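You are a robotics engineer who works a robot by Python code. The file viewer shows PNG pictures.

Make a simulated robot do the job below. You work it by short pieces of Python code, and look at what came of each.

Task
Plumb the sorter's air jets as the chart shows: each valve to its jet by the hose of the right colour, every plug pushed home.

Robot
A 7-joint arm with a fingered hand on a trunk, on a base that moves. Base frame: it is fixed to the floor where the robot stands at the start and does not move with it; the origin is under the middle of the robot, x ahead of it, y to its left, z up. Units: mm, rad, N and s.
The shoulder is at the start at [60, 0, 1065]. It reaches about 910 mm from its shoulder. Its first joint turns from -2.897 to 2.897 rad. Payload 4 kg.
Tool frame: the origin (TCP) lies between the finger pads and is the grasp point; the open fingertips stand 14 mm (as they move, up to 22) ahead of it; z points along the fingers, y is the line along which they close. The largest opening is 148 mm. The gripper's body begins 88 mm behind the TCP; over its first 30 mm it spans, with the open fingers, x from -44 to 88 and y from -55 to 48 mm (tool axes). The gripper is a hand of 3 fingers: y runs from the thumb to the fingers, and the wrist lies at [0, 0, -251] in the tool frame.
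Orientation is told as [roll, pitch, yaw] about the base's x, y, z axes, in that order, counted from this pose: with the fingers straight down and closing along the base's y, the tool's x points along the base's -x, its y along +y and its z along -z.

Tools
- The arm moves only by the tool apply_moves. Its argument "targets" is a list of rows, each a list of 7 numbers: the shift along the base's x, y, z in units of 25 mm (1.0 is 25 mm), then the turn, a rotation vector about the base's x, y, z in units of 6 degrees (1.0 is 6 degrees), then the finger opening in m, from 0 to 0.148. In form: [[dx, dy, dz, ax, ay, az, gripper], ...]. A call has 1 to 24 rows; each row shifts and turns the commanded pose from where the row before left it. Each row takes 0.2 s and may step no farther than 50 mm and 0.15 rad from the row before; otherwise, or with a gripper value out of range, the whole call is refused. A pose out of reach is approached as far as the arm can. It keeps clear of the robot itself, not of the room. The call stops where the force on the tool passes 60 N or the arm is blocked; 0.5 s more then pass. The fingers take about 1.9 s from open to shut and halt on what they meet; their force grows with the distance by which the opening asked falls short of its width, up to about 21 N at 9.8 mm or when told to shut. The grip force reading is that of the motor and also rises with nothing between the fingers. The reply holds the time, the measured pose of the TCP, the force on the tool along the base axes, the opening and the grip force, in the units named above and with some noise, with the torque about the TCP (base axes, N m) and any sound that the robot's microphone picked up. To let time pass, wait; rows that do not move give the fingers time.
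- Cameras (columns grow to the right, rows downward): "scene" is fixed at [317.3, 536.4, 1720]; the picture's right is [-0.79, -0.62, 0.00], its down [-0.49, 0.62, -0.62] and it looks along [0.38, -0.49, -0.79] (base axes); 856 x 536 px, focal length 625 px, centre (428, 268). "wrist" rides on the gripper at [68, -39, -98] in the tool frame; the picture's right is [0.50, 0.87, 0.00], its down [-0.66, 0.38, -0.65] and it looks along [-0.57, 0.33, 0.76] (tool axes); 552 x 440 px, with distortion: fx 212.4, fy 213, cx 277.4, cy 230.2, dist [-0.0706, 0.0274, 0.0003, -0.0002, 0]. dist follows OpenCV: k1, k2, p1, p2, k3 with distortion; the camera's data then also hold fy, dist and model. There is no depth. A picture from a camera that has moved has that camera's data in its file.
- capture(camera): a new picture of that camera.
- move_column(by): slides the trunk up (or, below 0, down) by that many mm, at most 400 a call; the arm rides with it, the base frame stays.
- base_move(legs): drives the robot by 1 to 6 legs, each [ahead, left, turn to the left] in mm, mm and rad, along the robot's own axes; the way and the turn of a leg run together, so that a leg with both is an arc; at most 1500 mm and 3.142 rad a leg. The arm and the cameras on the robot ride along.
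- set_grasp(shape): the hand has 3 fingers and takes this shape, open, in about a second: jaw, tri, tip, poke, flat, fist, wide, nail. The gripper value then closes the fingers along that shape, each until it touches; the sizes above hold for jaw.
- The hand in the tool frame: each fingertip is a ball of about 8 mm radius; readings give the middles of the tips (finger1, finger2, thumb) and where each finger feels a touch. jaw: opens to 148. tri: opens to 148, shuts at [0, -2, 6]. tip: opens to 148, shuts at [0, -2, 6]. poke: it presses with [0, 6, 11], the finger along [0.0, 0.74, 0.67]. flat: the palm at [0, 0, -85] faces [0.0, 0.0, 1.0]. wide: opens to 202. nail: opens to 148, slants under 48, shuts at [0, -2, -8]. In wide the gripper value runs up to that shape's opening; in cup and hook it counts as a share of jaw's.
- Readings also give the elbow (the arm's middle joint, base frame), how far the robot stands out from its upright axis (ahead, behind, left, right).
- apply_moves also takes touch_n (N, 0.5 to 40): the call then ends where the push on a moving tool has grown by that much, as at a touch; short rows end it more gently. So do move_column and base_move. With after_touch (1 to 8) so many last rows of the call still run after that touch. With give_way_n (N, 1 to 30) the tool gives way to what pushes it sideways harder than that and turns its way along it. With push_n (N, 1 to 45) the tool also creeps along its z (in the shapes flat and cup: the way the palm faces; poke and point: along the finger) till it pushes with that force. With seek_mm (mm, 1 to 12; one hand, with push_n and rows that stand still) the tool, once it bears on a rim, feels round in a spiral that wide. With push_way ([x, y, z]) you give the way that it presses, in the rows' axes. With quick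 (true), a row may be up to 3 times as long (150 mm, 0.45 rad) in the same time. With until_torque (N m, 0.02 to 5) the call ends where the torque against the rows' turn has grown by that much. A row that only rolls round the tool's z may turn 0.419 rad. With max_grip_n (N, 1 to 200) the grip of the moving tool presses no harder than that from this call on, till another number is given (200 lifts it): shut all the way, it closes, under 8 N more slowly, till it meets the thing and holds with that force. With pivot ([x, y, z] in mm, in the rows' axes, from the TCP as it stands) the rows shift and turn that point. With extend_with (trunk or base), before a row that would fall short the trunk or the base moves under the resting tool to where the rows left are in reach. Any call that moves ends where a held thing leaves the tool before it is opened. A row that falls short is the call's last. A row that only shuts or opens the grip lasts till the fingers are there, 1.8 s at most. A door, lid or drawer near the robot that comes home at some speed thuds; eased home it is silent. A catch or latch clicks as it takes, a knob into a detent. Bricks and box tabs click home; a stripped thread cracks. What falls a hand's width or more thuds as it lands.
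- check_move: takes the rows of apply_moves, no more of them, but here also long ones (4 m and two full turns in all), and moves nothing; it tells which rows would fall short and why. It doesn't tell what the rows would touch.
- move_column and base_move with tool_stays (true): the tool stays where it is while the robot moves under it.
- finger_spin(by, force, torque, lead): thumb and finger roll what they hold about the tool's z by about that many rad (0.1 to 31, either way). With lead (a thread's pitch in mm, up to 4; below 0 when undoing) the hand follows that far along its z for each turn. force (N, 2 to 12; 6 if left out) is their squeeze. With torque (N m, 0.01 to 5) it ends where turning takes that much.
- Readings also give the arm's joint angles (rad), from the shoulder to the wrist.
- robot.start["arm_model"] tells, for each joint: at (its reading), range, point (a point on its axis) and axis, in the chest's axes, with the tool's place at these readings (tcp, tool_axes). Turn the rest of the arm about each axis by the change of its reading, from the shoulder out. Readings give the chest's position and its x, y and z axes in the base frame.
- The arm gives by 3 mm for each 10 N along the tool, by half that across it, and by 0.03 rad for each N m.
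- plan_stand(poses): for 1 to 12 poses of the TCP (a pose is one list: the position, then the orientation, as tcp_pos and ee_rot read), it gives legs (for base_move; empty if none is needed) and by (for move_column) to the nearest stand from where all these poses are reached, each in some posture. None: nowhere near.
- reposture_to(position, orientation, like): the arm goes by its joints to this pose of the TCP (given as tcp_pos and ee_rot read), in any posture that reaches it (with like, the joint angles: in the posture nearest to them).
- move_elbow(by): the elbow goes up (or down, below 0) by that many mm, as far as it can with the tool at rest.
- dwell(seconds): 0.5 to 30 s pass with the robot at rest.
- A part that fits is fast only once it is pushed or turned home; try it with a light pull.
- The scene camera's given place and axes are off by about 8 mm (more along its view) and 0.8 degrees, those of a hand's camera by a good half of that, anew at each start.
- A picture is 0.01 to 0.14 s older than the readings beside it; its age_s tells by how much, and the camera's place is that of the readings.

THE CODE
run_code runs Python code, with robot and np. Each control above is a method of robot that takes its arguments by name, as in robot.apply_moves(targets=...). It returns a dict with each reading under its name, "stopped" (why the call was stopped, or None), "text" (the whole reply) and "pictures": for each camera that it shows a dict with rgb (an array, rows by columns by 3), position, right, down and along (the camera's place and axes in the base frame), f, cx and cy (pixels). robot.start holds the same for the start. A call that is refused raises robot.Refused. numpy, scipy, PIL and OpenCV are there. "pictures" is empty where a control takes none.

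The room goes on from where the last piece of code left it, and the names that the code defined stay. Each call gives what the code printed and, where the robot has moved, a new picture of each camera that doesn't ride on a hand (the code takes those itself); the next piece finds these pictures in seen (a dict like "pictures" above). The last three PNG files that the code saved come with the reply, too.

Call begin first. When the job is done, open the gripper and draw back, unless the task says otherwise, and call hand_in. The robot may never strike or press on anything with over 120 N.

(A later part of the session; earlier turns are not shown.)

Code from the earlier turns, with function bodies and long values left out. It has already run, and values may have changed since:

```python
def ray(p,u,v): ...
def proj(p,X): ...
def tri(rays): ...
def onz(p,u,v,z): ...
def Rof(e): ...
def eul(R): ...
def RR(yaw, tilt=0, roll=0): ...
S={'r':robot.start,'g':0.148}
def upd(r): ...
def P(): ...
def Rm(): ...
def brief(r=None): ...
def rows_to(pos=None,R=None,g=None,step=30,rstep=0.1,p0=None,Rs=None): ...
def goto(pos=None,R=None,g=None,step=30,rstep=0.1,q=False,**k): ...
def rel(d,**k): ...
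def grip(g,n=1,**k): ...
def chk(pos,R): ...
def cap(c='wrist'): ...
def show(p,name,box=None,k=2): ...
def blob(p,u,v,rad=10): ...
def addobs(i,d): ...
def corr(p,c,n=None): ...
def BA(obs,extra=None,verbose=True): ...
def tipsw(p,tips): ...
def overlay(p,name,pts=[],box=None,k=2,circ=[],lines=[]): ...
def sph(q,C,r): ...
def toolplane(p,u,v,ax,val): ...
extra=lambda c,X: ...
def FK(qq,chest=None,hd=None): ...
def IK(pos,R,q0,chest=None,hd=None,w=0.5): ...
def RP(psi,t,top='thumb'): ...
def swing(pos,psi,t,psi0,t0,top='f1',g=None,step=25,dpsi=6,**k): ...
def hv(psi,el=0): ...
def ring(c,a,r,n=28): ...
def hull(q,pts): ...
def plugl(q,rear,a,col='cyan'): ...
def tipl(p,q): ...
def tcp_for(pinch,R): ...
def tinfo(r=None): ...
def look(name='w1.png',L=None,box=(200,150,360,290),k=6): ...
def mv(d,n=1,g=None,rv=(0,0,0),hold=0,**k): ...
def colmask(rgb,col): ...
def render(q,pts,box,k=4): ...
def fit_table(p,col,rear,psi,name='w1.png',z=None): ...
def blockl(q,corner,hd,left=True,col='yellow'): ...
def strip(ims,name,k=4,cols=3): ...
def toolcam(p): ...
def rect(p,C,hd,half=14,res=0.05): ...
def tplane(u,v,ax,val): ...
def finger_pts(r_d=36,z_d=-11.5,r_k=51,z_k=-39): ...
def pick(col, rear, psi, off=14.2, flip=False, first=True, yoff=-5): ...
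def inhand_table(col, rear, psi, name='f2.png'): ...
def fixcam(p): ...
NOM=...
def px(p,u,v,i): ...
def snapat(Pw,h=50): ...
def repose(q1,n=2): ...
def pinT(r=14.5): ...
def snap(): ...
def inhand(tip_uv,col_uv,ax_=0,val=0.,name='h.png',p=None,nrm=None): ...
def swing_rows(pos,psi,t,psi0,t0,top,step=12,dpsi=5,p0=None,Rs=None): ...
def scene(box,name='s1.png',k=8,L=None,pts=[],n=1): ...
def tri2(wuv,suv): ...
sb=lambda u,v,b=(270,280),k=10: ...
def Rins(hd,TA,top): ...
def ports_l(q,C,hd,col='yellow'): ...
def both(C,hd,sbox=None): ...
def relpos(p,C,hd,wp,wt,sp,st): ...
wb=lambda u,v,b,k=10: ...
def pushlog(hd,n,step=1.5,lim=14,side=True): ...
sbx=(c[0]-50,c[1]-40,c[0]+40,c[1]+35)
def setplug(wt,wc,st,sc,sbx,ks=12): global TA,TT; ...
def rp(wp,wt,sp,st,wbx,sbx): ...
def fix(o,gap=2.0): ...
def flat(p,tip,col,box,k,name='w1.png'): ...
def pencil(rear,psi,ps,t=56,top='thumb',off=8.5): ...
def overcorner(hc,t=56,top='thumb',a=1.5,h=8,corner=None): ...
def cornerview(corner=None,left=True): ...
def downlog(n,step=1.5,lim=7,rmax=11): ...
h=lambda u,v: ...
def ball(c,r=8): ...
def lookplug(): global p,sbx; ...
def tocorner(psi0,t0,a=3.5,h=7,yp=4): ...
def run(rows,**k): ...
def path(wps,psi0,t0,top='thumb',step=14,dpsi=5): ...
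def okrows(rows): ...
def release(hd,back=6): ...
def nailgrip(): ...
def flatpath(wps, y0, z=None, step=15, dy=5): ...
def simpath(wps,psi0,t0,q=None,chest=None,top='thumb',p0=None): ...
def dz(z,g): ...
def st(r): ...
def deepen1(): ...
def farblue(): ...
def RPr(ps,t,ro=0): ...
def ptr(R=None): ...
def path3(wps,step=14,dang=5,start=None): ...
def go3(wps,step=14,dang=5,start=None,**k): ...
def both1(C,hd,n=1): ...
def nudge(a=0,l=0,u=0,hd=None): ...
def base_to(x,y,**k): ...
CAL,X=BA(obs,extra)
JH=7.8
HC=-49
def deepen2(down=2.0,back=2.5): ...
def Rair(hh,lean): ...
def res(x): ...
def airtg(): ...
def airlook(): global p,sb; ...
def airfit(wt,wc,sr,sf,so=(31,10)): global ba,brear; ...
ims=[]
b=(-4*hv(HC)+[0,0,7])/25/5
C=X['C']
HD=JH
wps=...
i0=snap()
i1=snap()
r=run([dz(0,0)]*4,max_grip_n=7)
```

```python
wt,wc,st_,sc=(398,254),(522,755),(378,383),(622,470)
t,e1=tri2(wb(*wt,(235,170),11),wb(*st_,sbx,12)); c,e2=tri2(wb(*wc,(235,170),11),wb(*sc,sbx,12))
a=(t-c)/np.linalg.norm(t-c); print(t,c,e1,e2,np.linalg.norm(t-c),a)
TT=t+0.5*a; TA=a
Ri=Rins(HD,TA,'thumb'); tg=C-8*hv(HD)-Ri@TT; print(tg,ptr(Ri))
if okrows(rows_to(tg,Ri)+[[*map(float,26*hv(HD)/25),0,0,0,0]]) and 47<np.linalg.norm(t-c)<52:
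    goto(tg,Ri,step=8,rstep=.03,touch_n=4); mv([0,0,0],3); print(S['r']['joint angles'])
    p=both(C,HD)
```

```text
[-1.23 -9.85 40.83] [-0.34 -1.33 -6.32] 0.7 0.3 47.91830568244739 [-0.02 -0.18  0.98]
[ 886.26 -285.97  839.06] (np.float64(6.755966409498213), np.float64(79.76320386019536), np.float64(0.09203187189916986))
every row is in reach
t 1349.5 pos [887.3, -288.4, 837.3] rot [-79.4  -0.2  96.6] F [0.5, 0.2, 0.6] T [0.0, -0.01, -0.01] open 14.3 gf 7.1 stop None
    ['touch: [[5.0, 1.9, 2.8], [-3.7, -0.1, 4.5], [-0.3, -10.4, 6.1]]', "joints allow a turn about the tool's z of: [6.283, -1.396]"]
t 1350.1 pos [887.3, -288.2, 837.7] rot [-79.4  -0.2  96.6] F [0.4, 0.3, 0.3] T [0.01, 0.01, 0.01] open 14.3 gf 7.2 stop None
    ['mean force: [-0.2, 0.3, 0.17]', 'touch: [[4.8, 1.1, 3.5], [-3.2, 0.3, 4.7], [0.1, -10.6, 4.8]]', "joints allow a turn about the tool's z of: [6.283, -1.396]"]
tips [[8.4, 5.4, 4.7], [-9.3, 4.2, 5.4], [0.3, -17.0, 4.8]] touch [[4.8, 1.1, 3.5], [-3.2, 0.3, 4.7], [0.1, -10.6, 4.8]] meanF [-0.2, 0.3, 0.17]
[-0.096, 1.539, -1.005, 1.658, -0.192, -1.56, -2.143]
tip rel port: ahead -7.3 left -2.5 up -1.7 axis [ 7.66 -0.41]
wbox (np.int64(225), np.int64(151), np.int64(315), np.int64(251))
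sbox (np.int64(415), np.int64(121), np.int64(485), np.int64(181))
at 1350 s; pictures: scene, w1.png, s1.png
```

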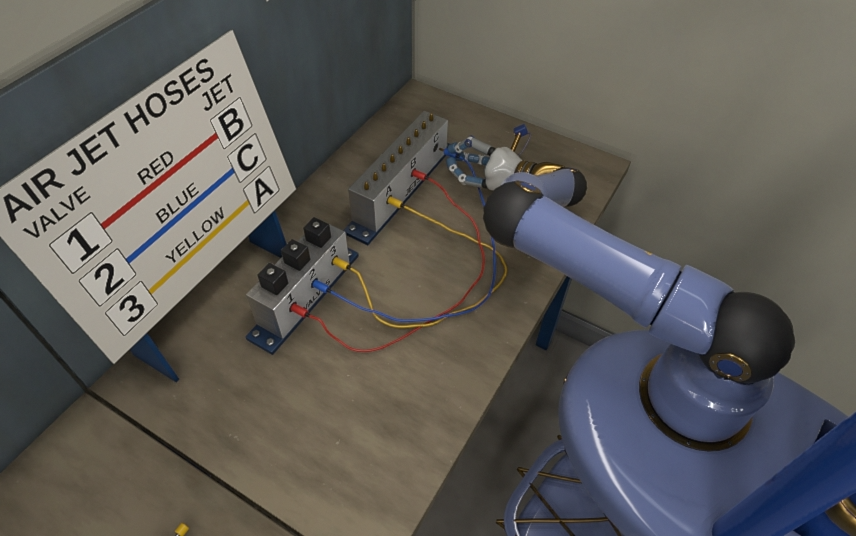

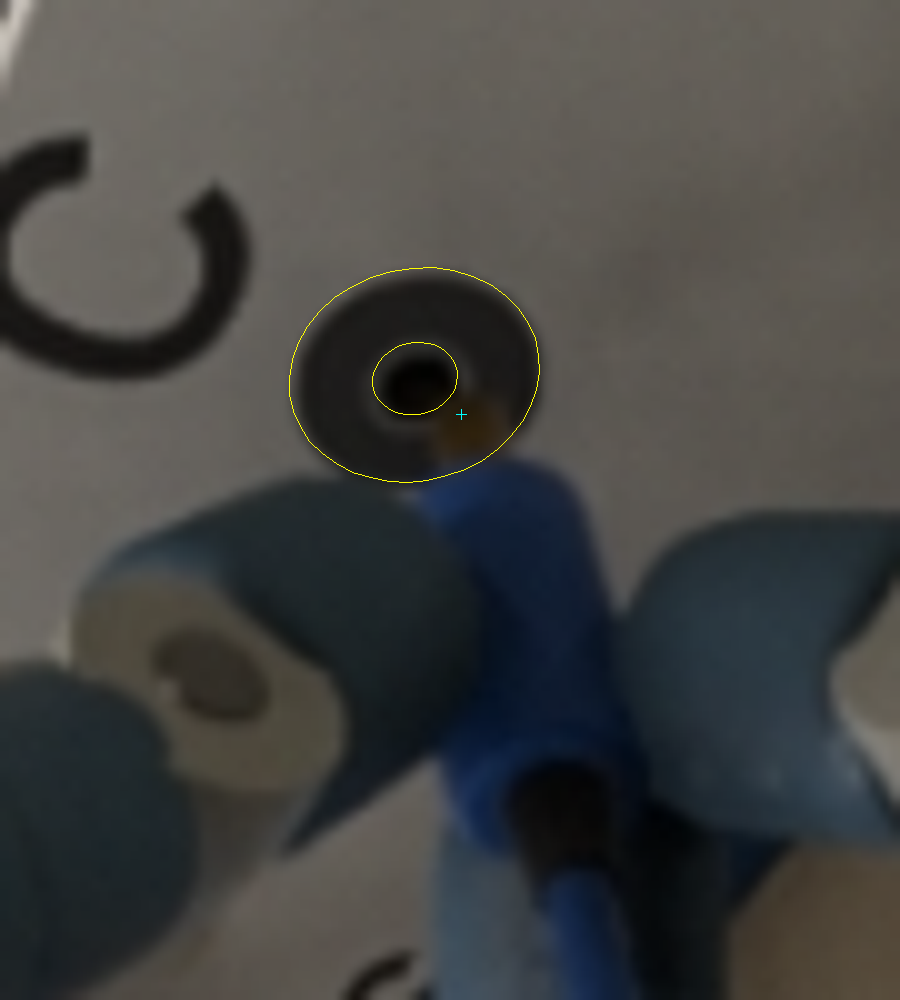

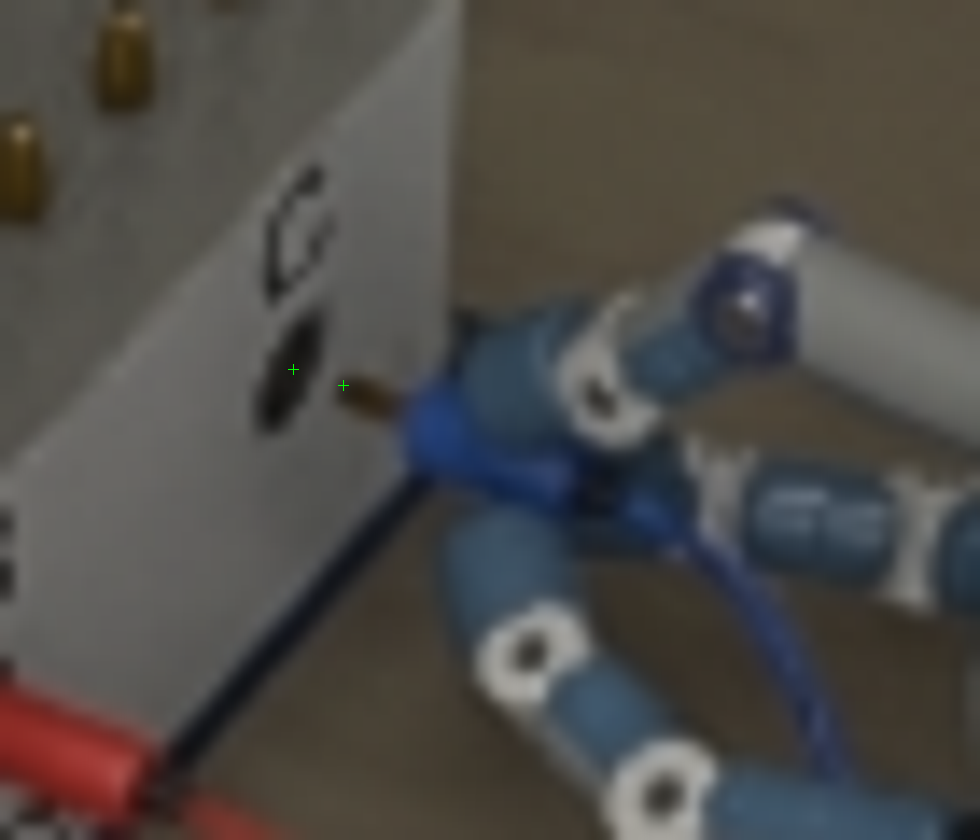

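```python
o=rp((420,385),(464,417),(290,374),(341,390),(225,151),(415,121))
fix(o,3.0); print(S['r']['joint angles'])
p=both1(C,HD)
```

```text
tip rel port (ahead,left,up) [-7.35 -2.64 -1.37] [0.1, 0.1, 0.1, 0.2]
t 1351.0 pos [890.9, -284.1, 839.1] rot [-79.4  -0.2  96.6] F [0.1, 0.3, -0.5] T [-0.01, 0.02, 0.01] open 14.3 gf 7.1 stop None
    ['mean force: [0.18, -0.28, -0.15]', 'touch: [[5.4, 0.9, 4.2], [-4.2, 0.3, 5.1], [-0.3, -10.9, 5.3]]', "joints allow a turn about the tool's z of: [6.283, -1.396]"]
tips [[8.4, 5.4, 4.7], [-9.3, 4.2, 5.4], [0.3, -17.0, 4.8]] touch [[5.4, 0.9, 4.2], [-4.2, 0.3, 5.1], [-0.3, -10.9, 5.3]] meanF [0.18, -0.28, -0.15]
[-0.101, 1.536, -1.005, 1.655, -0.192, -1.552, -2.142]
wbox (np.int64(225), np.int64(151), np.int64(315), np.int64(251))
sbox (np.int64(415), np.int64(121), np.int64(485), np.int64(181))
at 1351 s; pictures: scene, w1.png, s1.png
```

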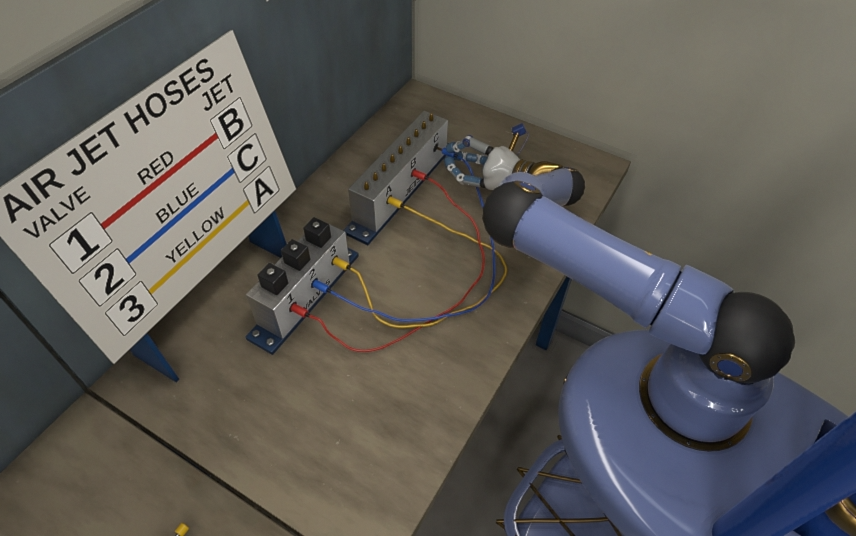

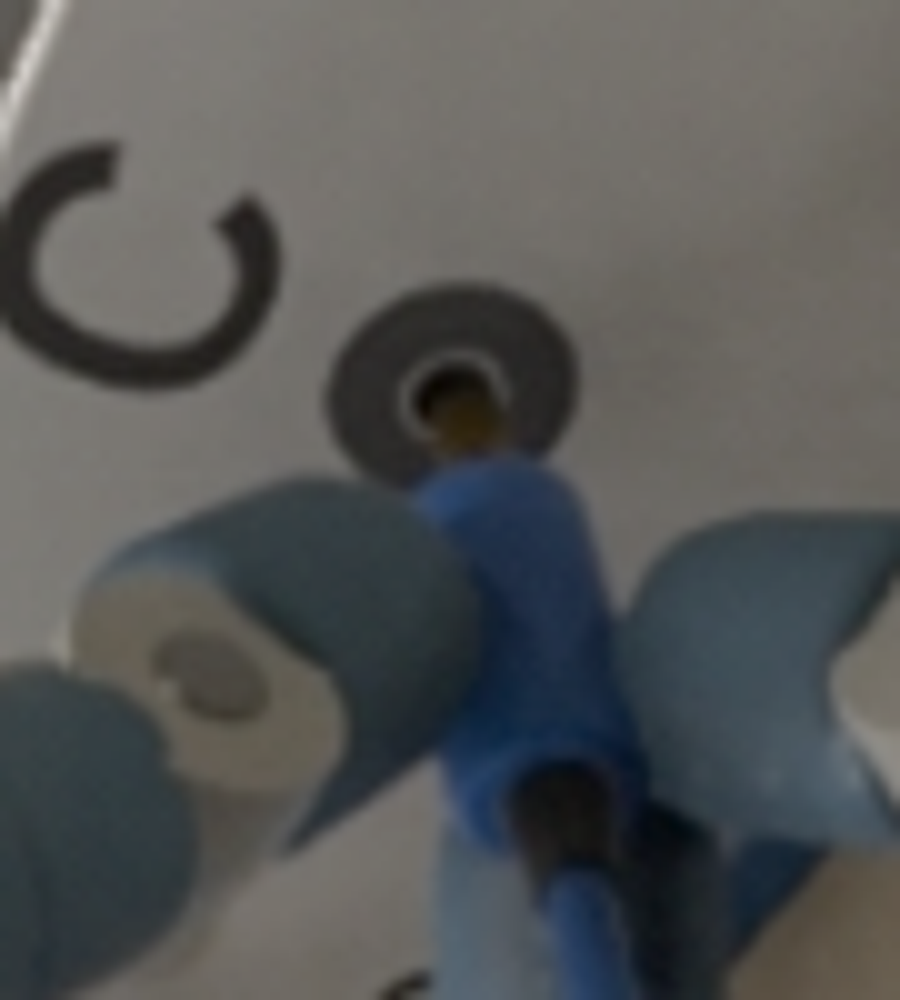

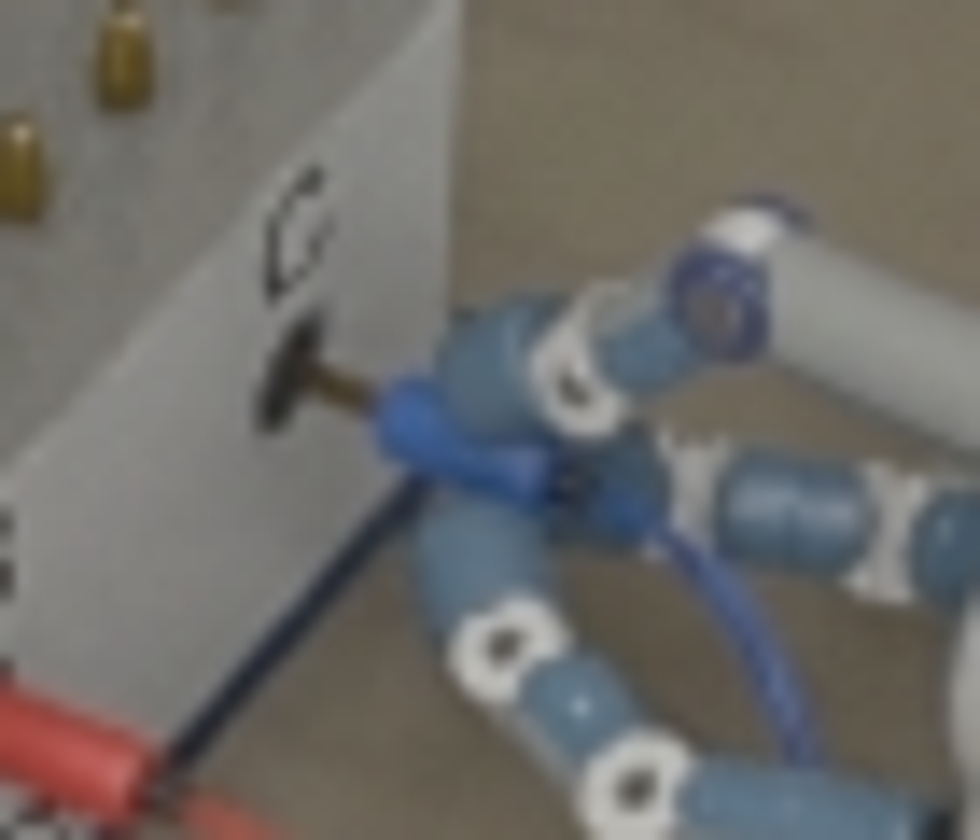

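```python
o=rp((455,396),(464,417),(290,374),(311,381),(225,151),(415,121))
nudge(0.5,-o[1]*.7,-o[2]*.7)
r=pushlog(HD,5,lim=2.2)
```

```text
tip rel port (ahead,left,up) [-3.42 -0.41 -0.01] [0.0, 0.0, 0.0, 0.1]
depth -3.4 push,left,up [ 0.62  0.06 -0.03] T [-0.02, -0.02, -0.01] 14.3 7.4 []
0 depth -2.0 push,left,up [-0.34  0.01 -0.22] open 14.3 gf 7.7 [] None
1 depth 1.3 push,left,up [-0.19 -0.36 -0.49] open 14.3 gf 6.9 [] None
2 depth 1.8 push,left,up [0.73 0.09 0.04] open 14.3 gf 6.9 [] None
3 depth 3.1 push,left,up [1.22 0.4  0.15] open 14.3 gf 7.3 [] None
4 depth 3.8 push,left,up [ 2.92 -0.02 -0.29] open 14.0 gf 6.9 [] None
at 1356 s; pictures: scene, w2.png
```

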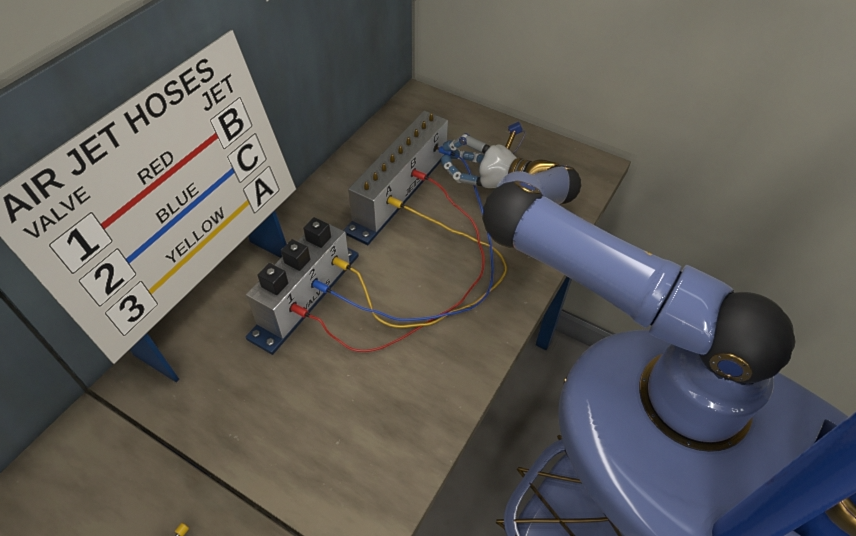

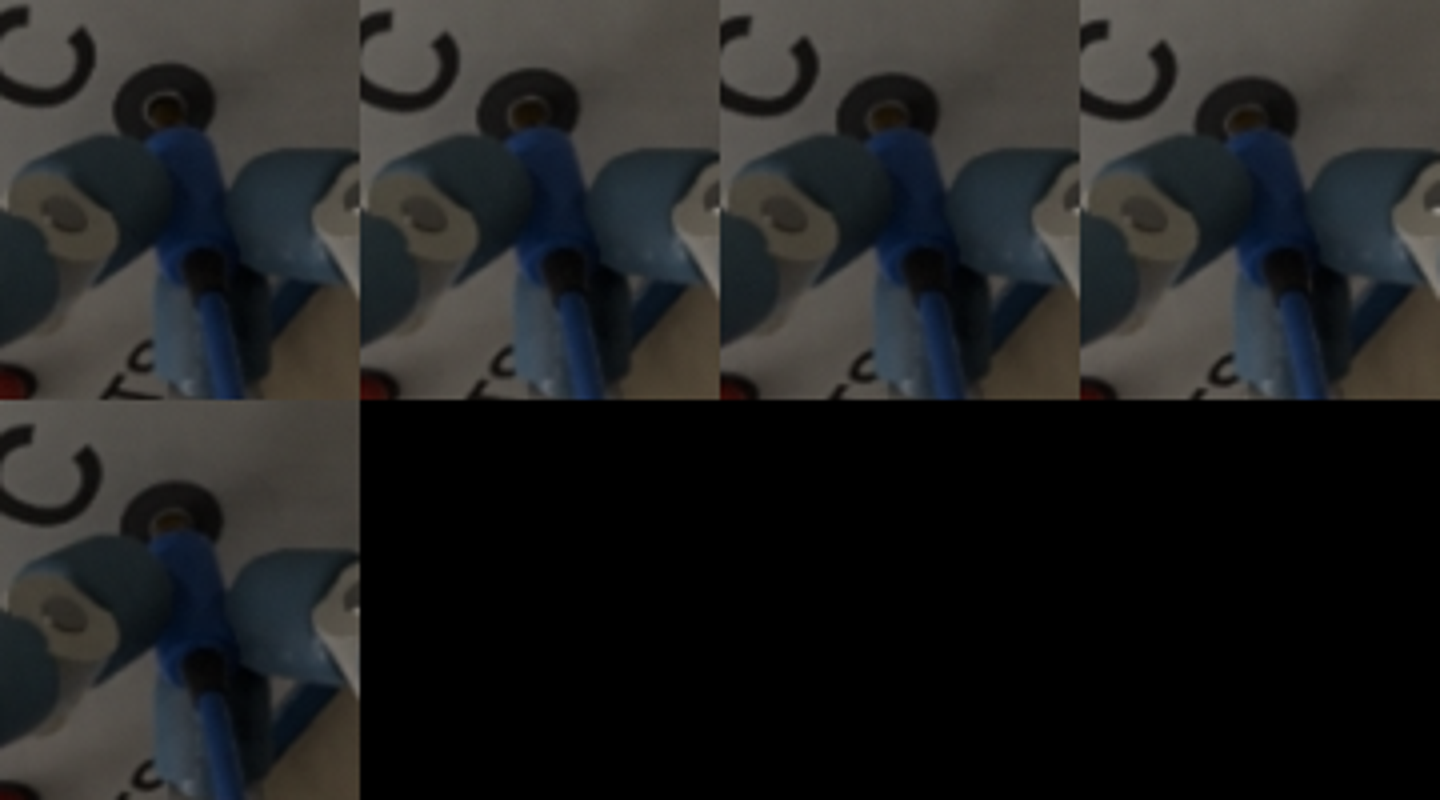

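```python
r=run([[*map(float,1.0*hv(HD)/25),0,0,0,0]]+[dz(0,0)]*3,max_grip_n=200); st(r)
r=pushlog(HD,9,lim=17); tinfo()
```

```text
[900.2, -282.9, 841.4] F [-3.69, 0.13, 0.15] op 13.9 gf 21.1 [[8.2, 4.8, 2.9], [-7.1, 3.9, 3.9], [0.4, -16.1, 4.3]] [[5.0, 2.4, 3.1], [-4.0, 1.0, 3.8], [-0.3, -11.2, 5.5]] None
0 depth 5.6 push,left,up [ 3.61 -0.25  0.41] open 13.9 gf 21.1 [] None
1 depth 7.2 push,left,up [ 5.05 -0.02  0.51] open 13.9 gf 20.8 [] None
2 depth 8.4 push,left,up [ 4.62 -0.31  1.25] open 13.9 gf 20.9 [] None
3 depth 8.8 push,left,up [ 6.25 -0.48  0.33] open 14.0 gf 21.4 [] None
4 depth 9.8 push,left,up [ 8.04 -0.02  0.57] open 14.5 gf 20.5 [] None
5 depth 11.4 push,left,up [9.69 0.39 1.6 ] open 14.5 gf 21.3 [] None
6 depth 12.0 push,left,up [11.17 -0.07  1.57] open 14.6 gf 21.1 [] None
7 depth 14.8 push,left,up [10.74  0.92  1.81] open 14.6 gf 20.9 [] None
8 depth 15.2 push,left,up [9.97 1.   2.02] open 14.6 gf 20.5 [] None
tips [[8.5, 6.1, 3.9], [-6.6, 5.2, 4.6], [-0.6, -15.0, 4.7]] touch [[4.7, 3.0, 3.3], [-3.8, 1.7, 4.9], [-0.5, -10.5, 5.2]] meanF [-10.01, -0.36, 2.02]
at 1365 s; pictures: scene, w2.png
```

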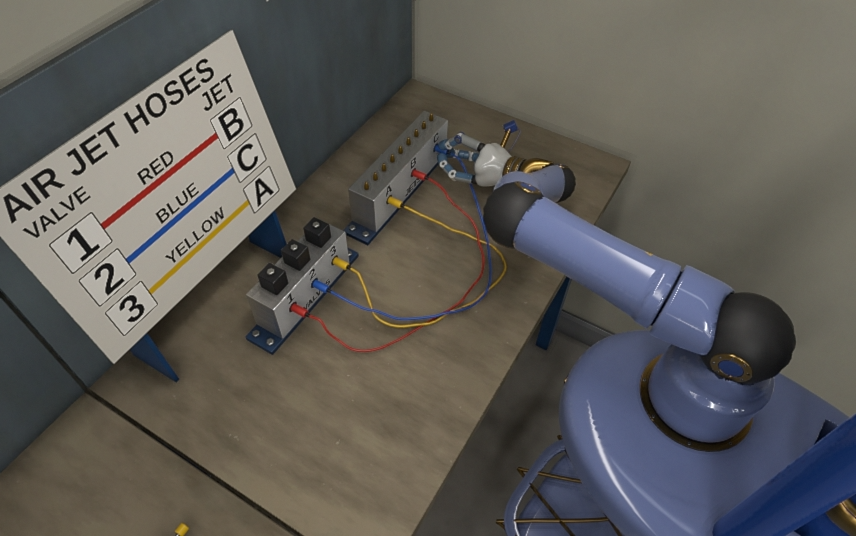

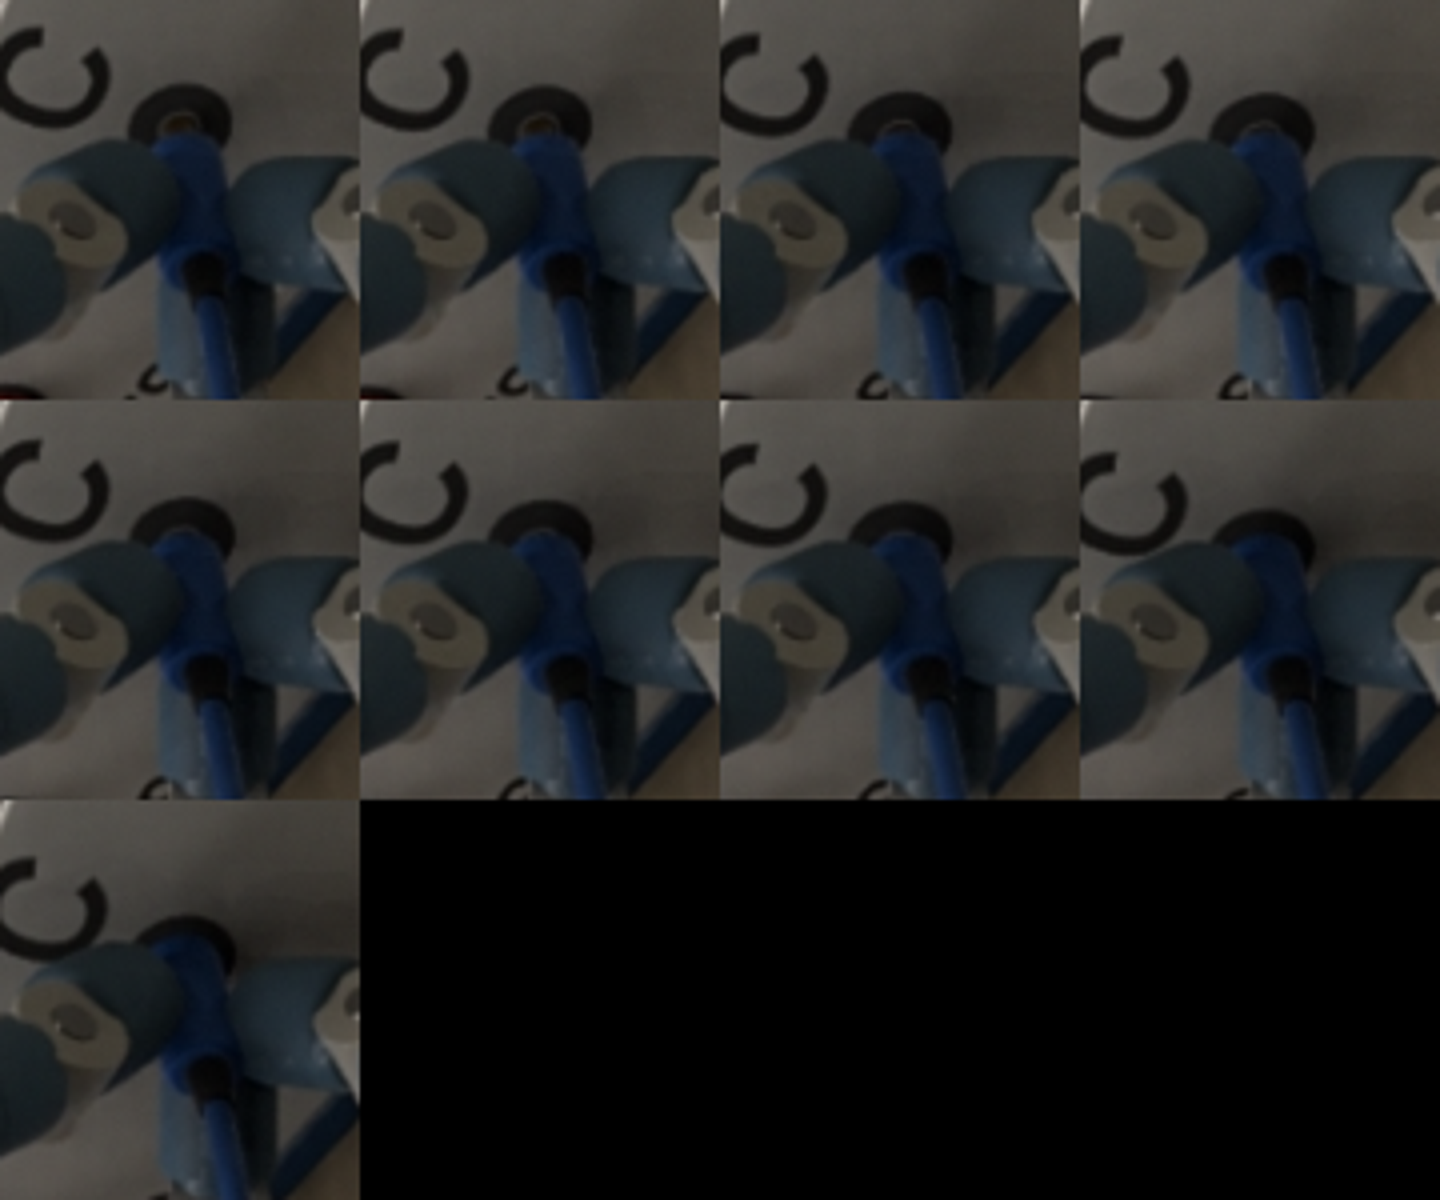

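```python
ims=[nudge(1.0,0.3,0.6)]
for i in range(7):
    ims.append(nudge(1.2,0,0))
    if -np.array(S['r']['mean force'])@hv(HD)>20.5: break
strip(ims,'w2.png',k=4,cols=4); tinfo()
```

```text
depth 15.6 push,left,up [11.54  0.68  1.21] T [-0.02, -0.12, -0.02] 14.6 20.9 []
depth 17.0 push,left,up [14.96  1.58  0.26] T [0.02, -0.1, 0.03] 14.7 20.5 []
depth 17.2 push,left,up [16.97  1.54 -0.26] T [0.02, -0.09, 0.04] 14.6 21.3 []
depth 17.2 push,left,up [16.96  1.25 -0.24] T [-0.01, -0.1, 0.04] 14.6 20.9 []
depth 18.9 push,left,up [20.25  2.84 -0.57] T [-0.04, -0.06, 0.01] 15.1 20.8 []
depth 19.1 push,left,up [22.55  2.72  0.96] T [0.02, -0.13, 0.02] 15.2 20.7 []
tips [[7.2, 7.4, 3.9], [-6.7, 6.1, 3.0], [0.2, -15.3, 3.6]] touch [[5.1, 2.9, 4.0], [-3.4, 1.6, 3.6], [-0.3, -9.3, 4.8]] meanF [-22.71, -0.37, 0.96]
at 1371 s; pictures: scene, w2.png
```

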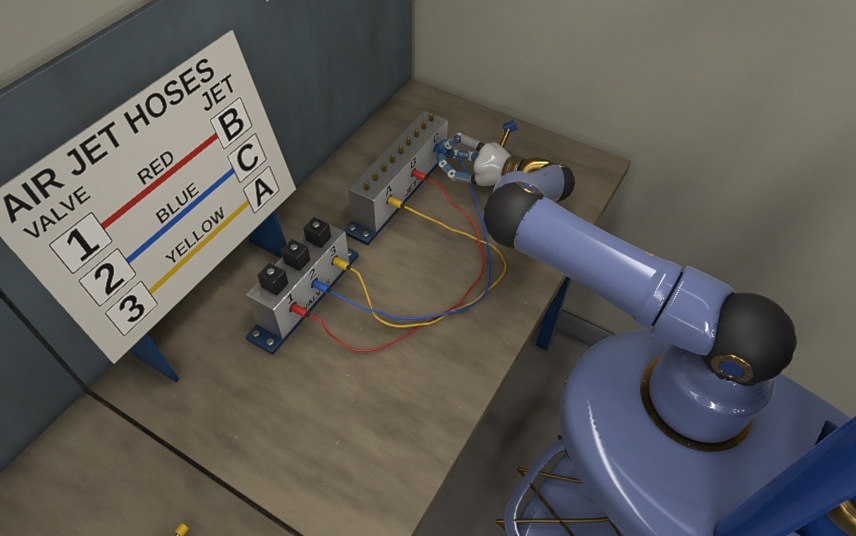

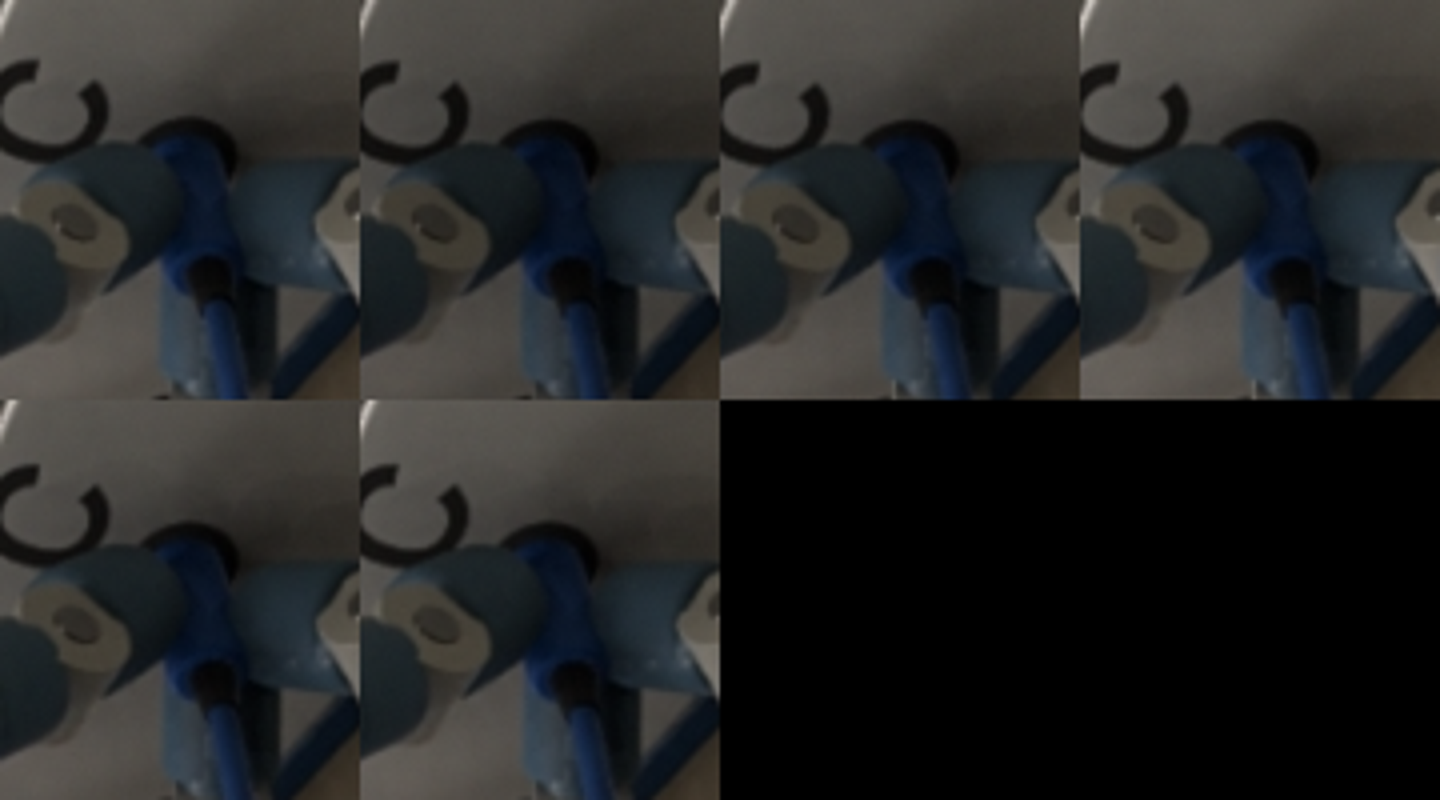

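```python
release(HD,back=10)
scene((360,100,500,220),k=8)
```

```text
t 1372.3 pos [909.0, -280.5, 839.6] rot [-79.6  -0.2  96.4] F [-2.7, -3.1, 0.1] T [-0.01, -0.08, -0.02] open 14.5 gf 20.6 stop None
    ['mean force: [-2.96, -3.42, -0.11]', 'touch: [[4.3, 3.1, 4.2], [-3.7, 2.3, 4.0], [0.7, -10.6, 4.7]]', "joints allow a turn about the tool's z of: [6.283, -1.396]"]
tips [[7.8, 5.8, 3.6], [-6.9, 4.9, 3.8], [0.2, -15.3, 3.6]] touch [[4.3, 3.1, 4.2], [-3.7, 2.3, 4.0], [0.7, -10.6, 4.7]] meanF [-2.96, -3.42, -0.11]
t 1373.2 pos [908.7, -280.3, 839.6] rot [-79.6  -0.2  96.4] F [-1.1, -1.9, 1.7] T [0.0, -0.03, -0.05] open 14.4 gf 21.2 stop None
    ['mean force: [-0.8, -3.0, 0.18]', 'touch: [[5.0, 2.3, 4.0], [-4.0, 2.2, 4.1], [-0.2, -11.5, 5.2]]', "joints allow a turn about the tool's z of: [6.283, -1.396]"]
tips [[7.8, 5.8, 3.6], [-7.0, 4.9, 4.6], [0.2, -15.3, 3.6]] touch [[5.0, 2.3, 4.0], [-4.0, 2.2, 4.1], [-0.2, -11.5, 5.2]] meanF [-0.8, -3.0, 0.18]
t 1374.1 pos [908.5, -280.3, 839.5] rot [-79.6  -0.2  96.5] F [0.7, -2.4, -0.2] T [0.04, -0.05, 0.01] open 14.6 gf 21.2 stop None
    ['mean force: [0.76, -2.57, 0.05]', 'touch: [[5.7, 3.3, 4.0], [-4.2, 1.0, 4.2], [-0.5, -10.4, 5.1]]', "joints allow a turn about the tool's z of: [6.283, -1.396]"]
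tips [[7.8, 5.8, 3.6], [-7.0, 4.9, 4.6], [0.2, -15.1, 5.1]] touch [[5.7, 3.3, 4.0], [-4.2, 1.0, 4.2], [-0.5, -10.4, 5.1]] meanF [0.76, -2.57, 0.05]
t 1375.0 pos [909.4, -279.4, 840.5] rot [-79.6  -0.2  96.5] F [3.4, -3.2, -0.4] T [0.03, -0.03, -0.06] open 13.7 gf 21.0 stop None
    ['mean force: [3.67, -2.25, 0.31]', 'touch: [[5.2, 1.7, 3.3], [-3.8, 2.4, 4.6], [0.4, -11.4, 4.8]]', "joints allow a turn about the tool's z of: [6.283, -1.396]"]
tips [[7.8, 6.0, 5.0], [-7.0, 4.9, 4.6], [0.2, -15.1, 5.1]] touch [[5.2, 1.7, 3.3], [-3.8, 2.4, 4.6], [0.4, -11.4, 4.8]] meanF [3.67, -2.25, 0.31]
pull 3.3306845365530133
t 1375.5 pos [909.6, -279.6, 840.9] rot [-79.5  -0.2  96.5] F [-0.4, -1.0, -1.0] T [-0.01, -0.05, -0.03] open 13.7 gf 21.4 stop None
    ['touch: [[5.2, 1.8, 3.8], [-3.5, 2.1, 3.3], [0.4, -10.8, 4.8]]', "joints allow a turn about the tool's z of: [6.283, -1.396]"]
tips [[7.8, 6.0, 5.0], [-7.0, 4.9, 4.6], [0.2, -15.1, 5.1]] touch [[5.2, 1.8, 3.8], [-3.5, 2.1, 3.3], [0.4, -10.8, 4.8]] meanF None
t 1376.7 pos [909.4, -280.4, 840.8] rot [-79.5  -0.2  96.6] F [0.0, 0.1, -0.4] T [0.0, -0.02, 0.0] open 31.6 gf 0.0 stop None
    ['mean force: [0.07, -0.4, -0.6]', "joints allow a turn about the tool's z of: [6.283, -1.396]"]
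t 1378.0 pos [885.6, -283.5, 842.5] rot [-79.4  -0.1  96.5] F [-0.1, -0.1, -0.4] T [0.02, -0.01, 0.0] open 30.9 gf 0.1 stop None
    ["joints allow a turn about the tool's z of: [6.283, -1.396]"]
tips [[20.2, 12.1, 5.3], [-20.8, 12.3, 5.8], [-0.2, -23.7, 6.3]] touch None meanF None
t 1380.2 pos [875.9, -284.0, 888.7] rot [-79.4  -0.2  96.7] F [-0.5, -0.6, -1.1] T [0.0, -0.01, 0.01] open 30.9 gf 0.0 stop None
    ["joints allow a turn about the tool's z of: [6.283, -1.571]"]
tips [[20.2, 12.1, 5.3], [-20.8, 12.3, 5.8], [-0.2, -23.7, 6.3]] touch None meanF None
at 1380 s; pictures: scene, w2.png, s1.png
```

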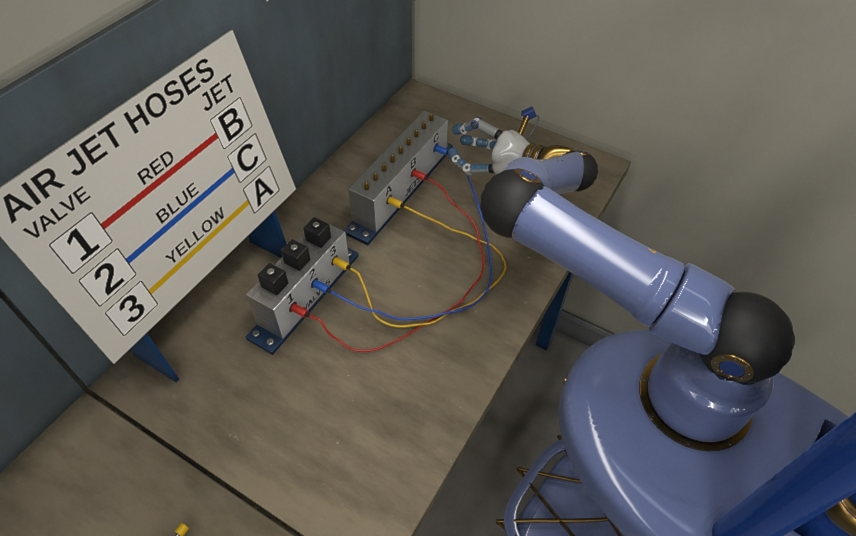

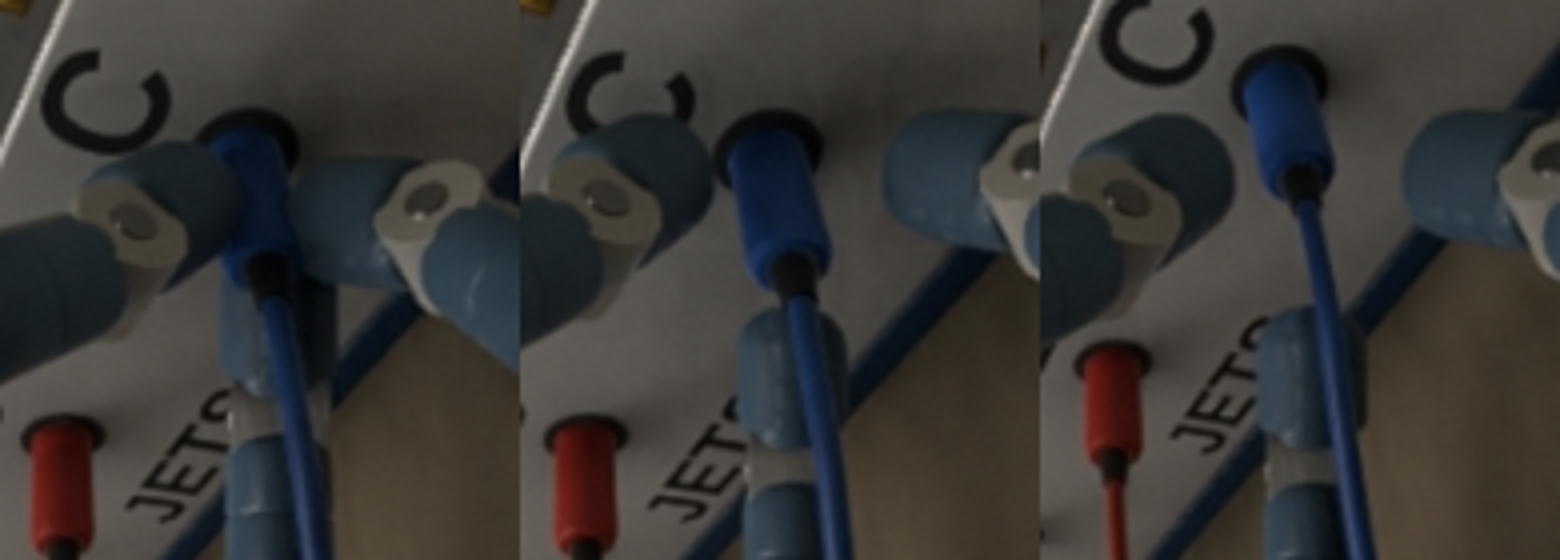

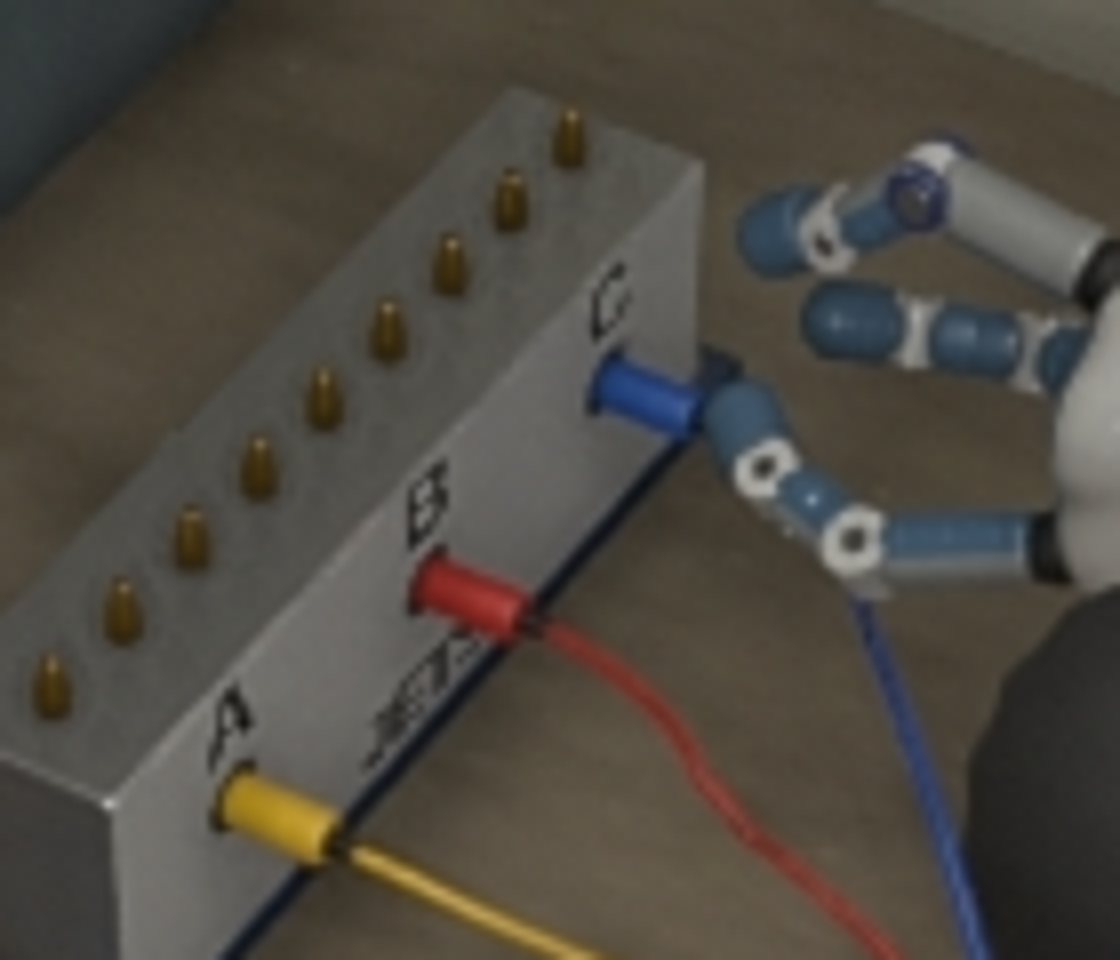

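```python
go3([((845,-285,950),7,62,0),((820,-260,950),25,25,0)])
def viewpose(port,hd,z=905,out=4):
    R=RP(hd+60,0); cam=R@np.array(NOM['position']); pos=port-out*hv(hd)-cam; pos[2]=z; return pos,hd+60
pos,ps=viewpose(X['B'],JH); print(pos)
go3([(pos+[-10,0,25],55,5,0),(pos,ps,0,0)]); mv([0,0,0],3)
def gapshot(keys,hd,name):
    p=cap(); p['rgb']=np.mean([p['rgb']]+[cap()['rgb'] for _ in range(2)],0).astype(np.uint8); q=corr(fixcam(p),CAL); ims=[]
    for k in keys:
        c=proj(q,X[k]-12*hv(hd)).astype(int); a=np.pad(p['rgb'],((60,60),(60,60),(0,0)))
        ims.append((255*(a[c[1]+60-45:c[1]+60+45,c[0]+60-30:c[0]+60+30]/255.)**.7).astype(np.uint8))
    strip(ims,name,k=8,cols=3); return p
print(X.keys())
p=gapshot(['A','B','C'],JH,'w2.png'); show(p,'w1.png')
```

```text
every row is in reach
t 1383.5 pos [820.5, -261.2, 950.0] rot [-25.   -0.1 115. ] F [-0.1, 0.0, 0.2] T [-0.01, 0.04, -0.02] open 31.2 gf 0.0 stop None
    ["joints allow a turn about the tool's z of: [4.538, -1.396]"]
[-0.218, 1.351, -1.628, 1.47, -1.346, -1.698, -1.662] [592.0, -9.6, 1144.2] [25.2 25.   0.1]
[ 843.64 -200.03  905.  ]
every row is in reach
t 1386.0 pos [843.3, -199.1, 906.2] rot [ -0.1   0.1 157.9] F [0.2, 0.4, -0.5] T [-0.03, -0.02, 0.02] open 31.2 gf 0.0 stop None
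    ["joints allow a turn about the tool's z of: [4.887, -1.047]"]
[-0.271, 1.443, -1.651, 1.073, -1.642, -1.702, -2.0] [596.5, 8.1, 1111.6] [ 41.3   0.1 -26.6]
t 1386.6 pos [843.2, -199.2, 906.1] rot [ -0.2   0.2 157.7] F [0.1, 0.4, 0.6] T [0.02, 0.02, -0.03] open 31.2 gf 0.0 stop None
    ['mean force: [0.18, -0.04, -0.31]', "joints allow a turn about the tool's z of: [4.887, -1.047]"]
tips [[20.2, 12.1, 5.3], [-20.0, 11.7, 6.3], [-0.2, -23.7, 6.3]] touch None meanF [0.18, -0.04, -0.31]
dict_keys(['A', 'B', 'C', 'bt', 'jp', 'rt', 'tm', 'tp', 'v1', 'v2', 'v3', 'yt'])
at 1387 s; pictures: scene, w2.png, w1.png
```

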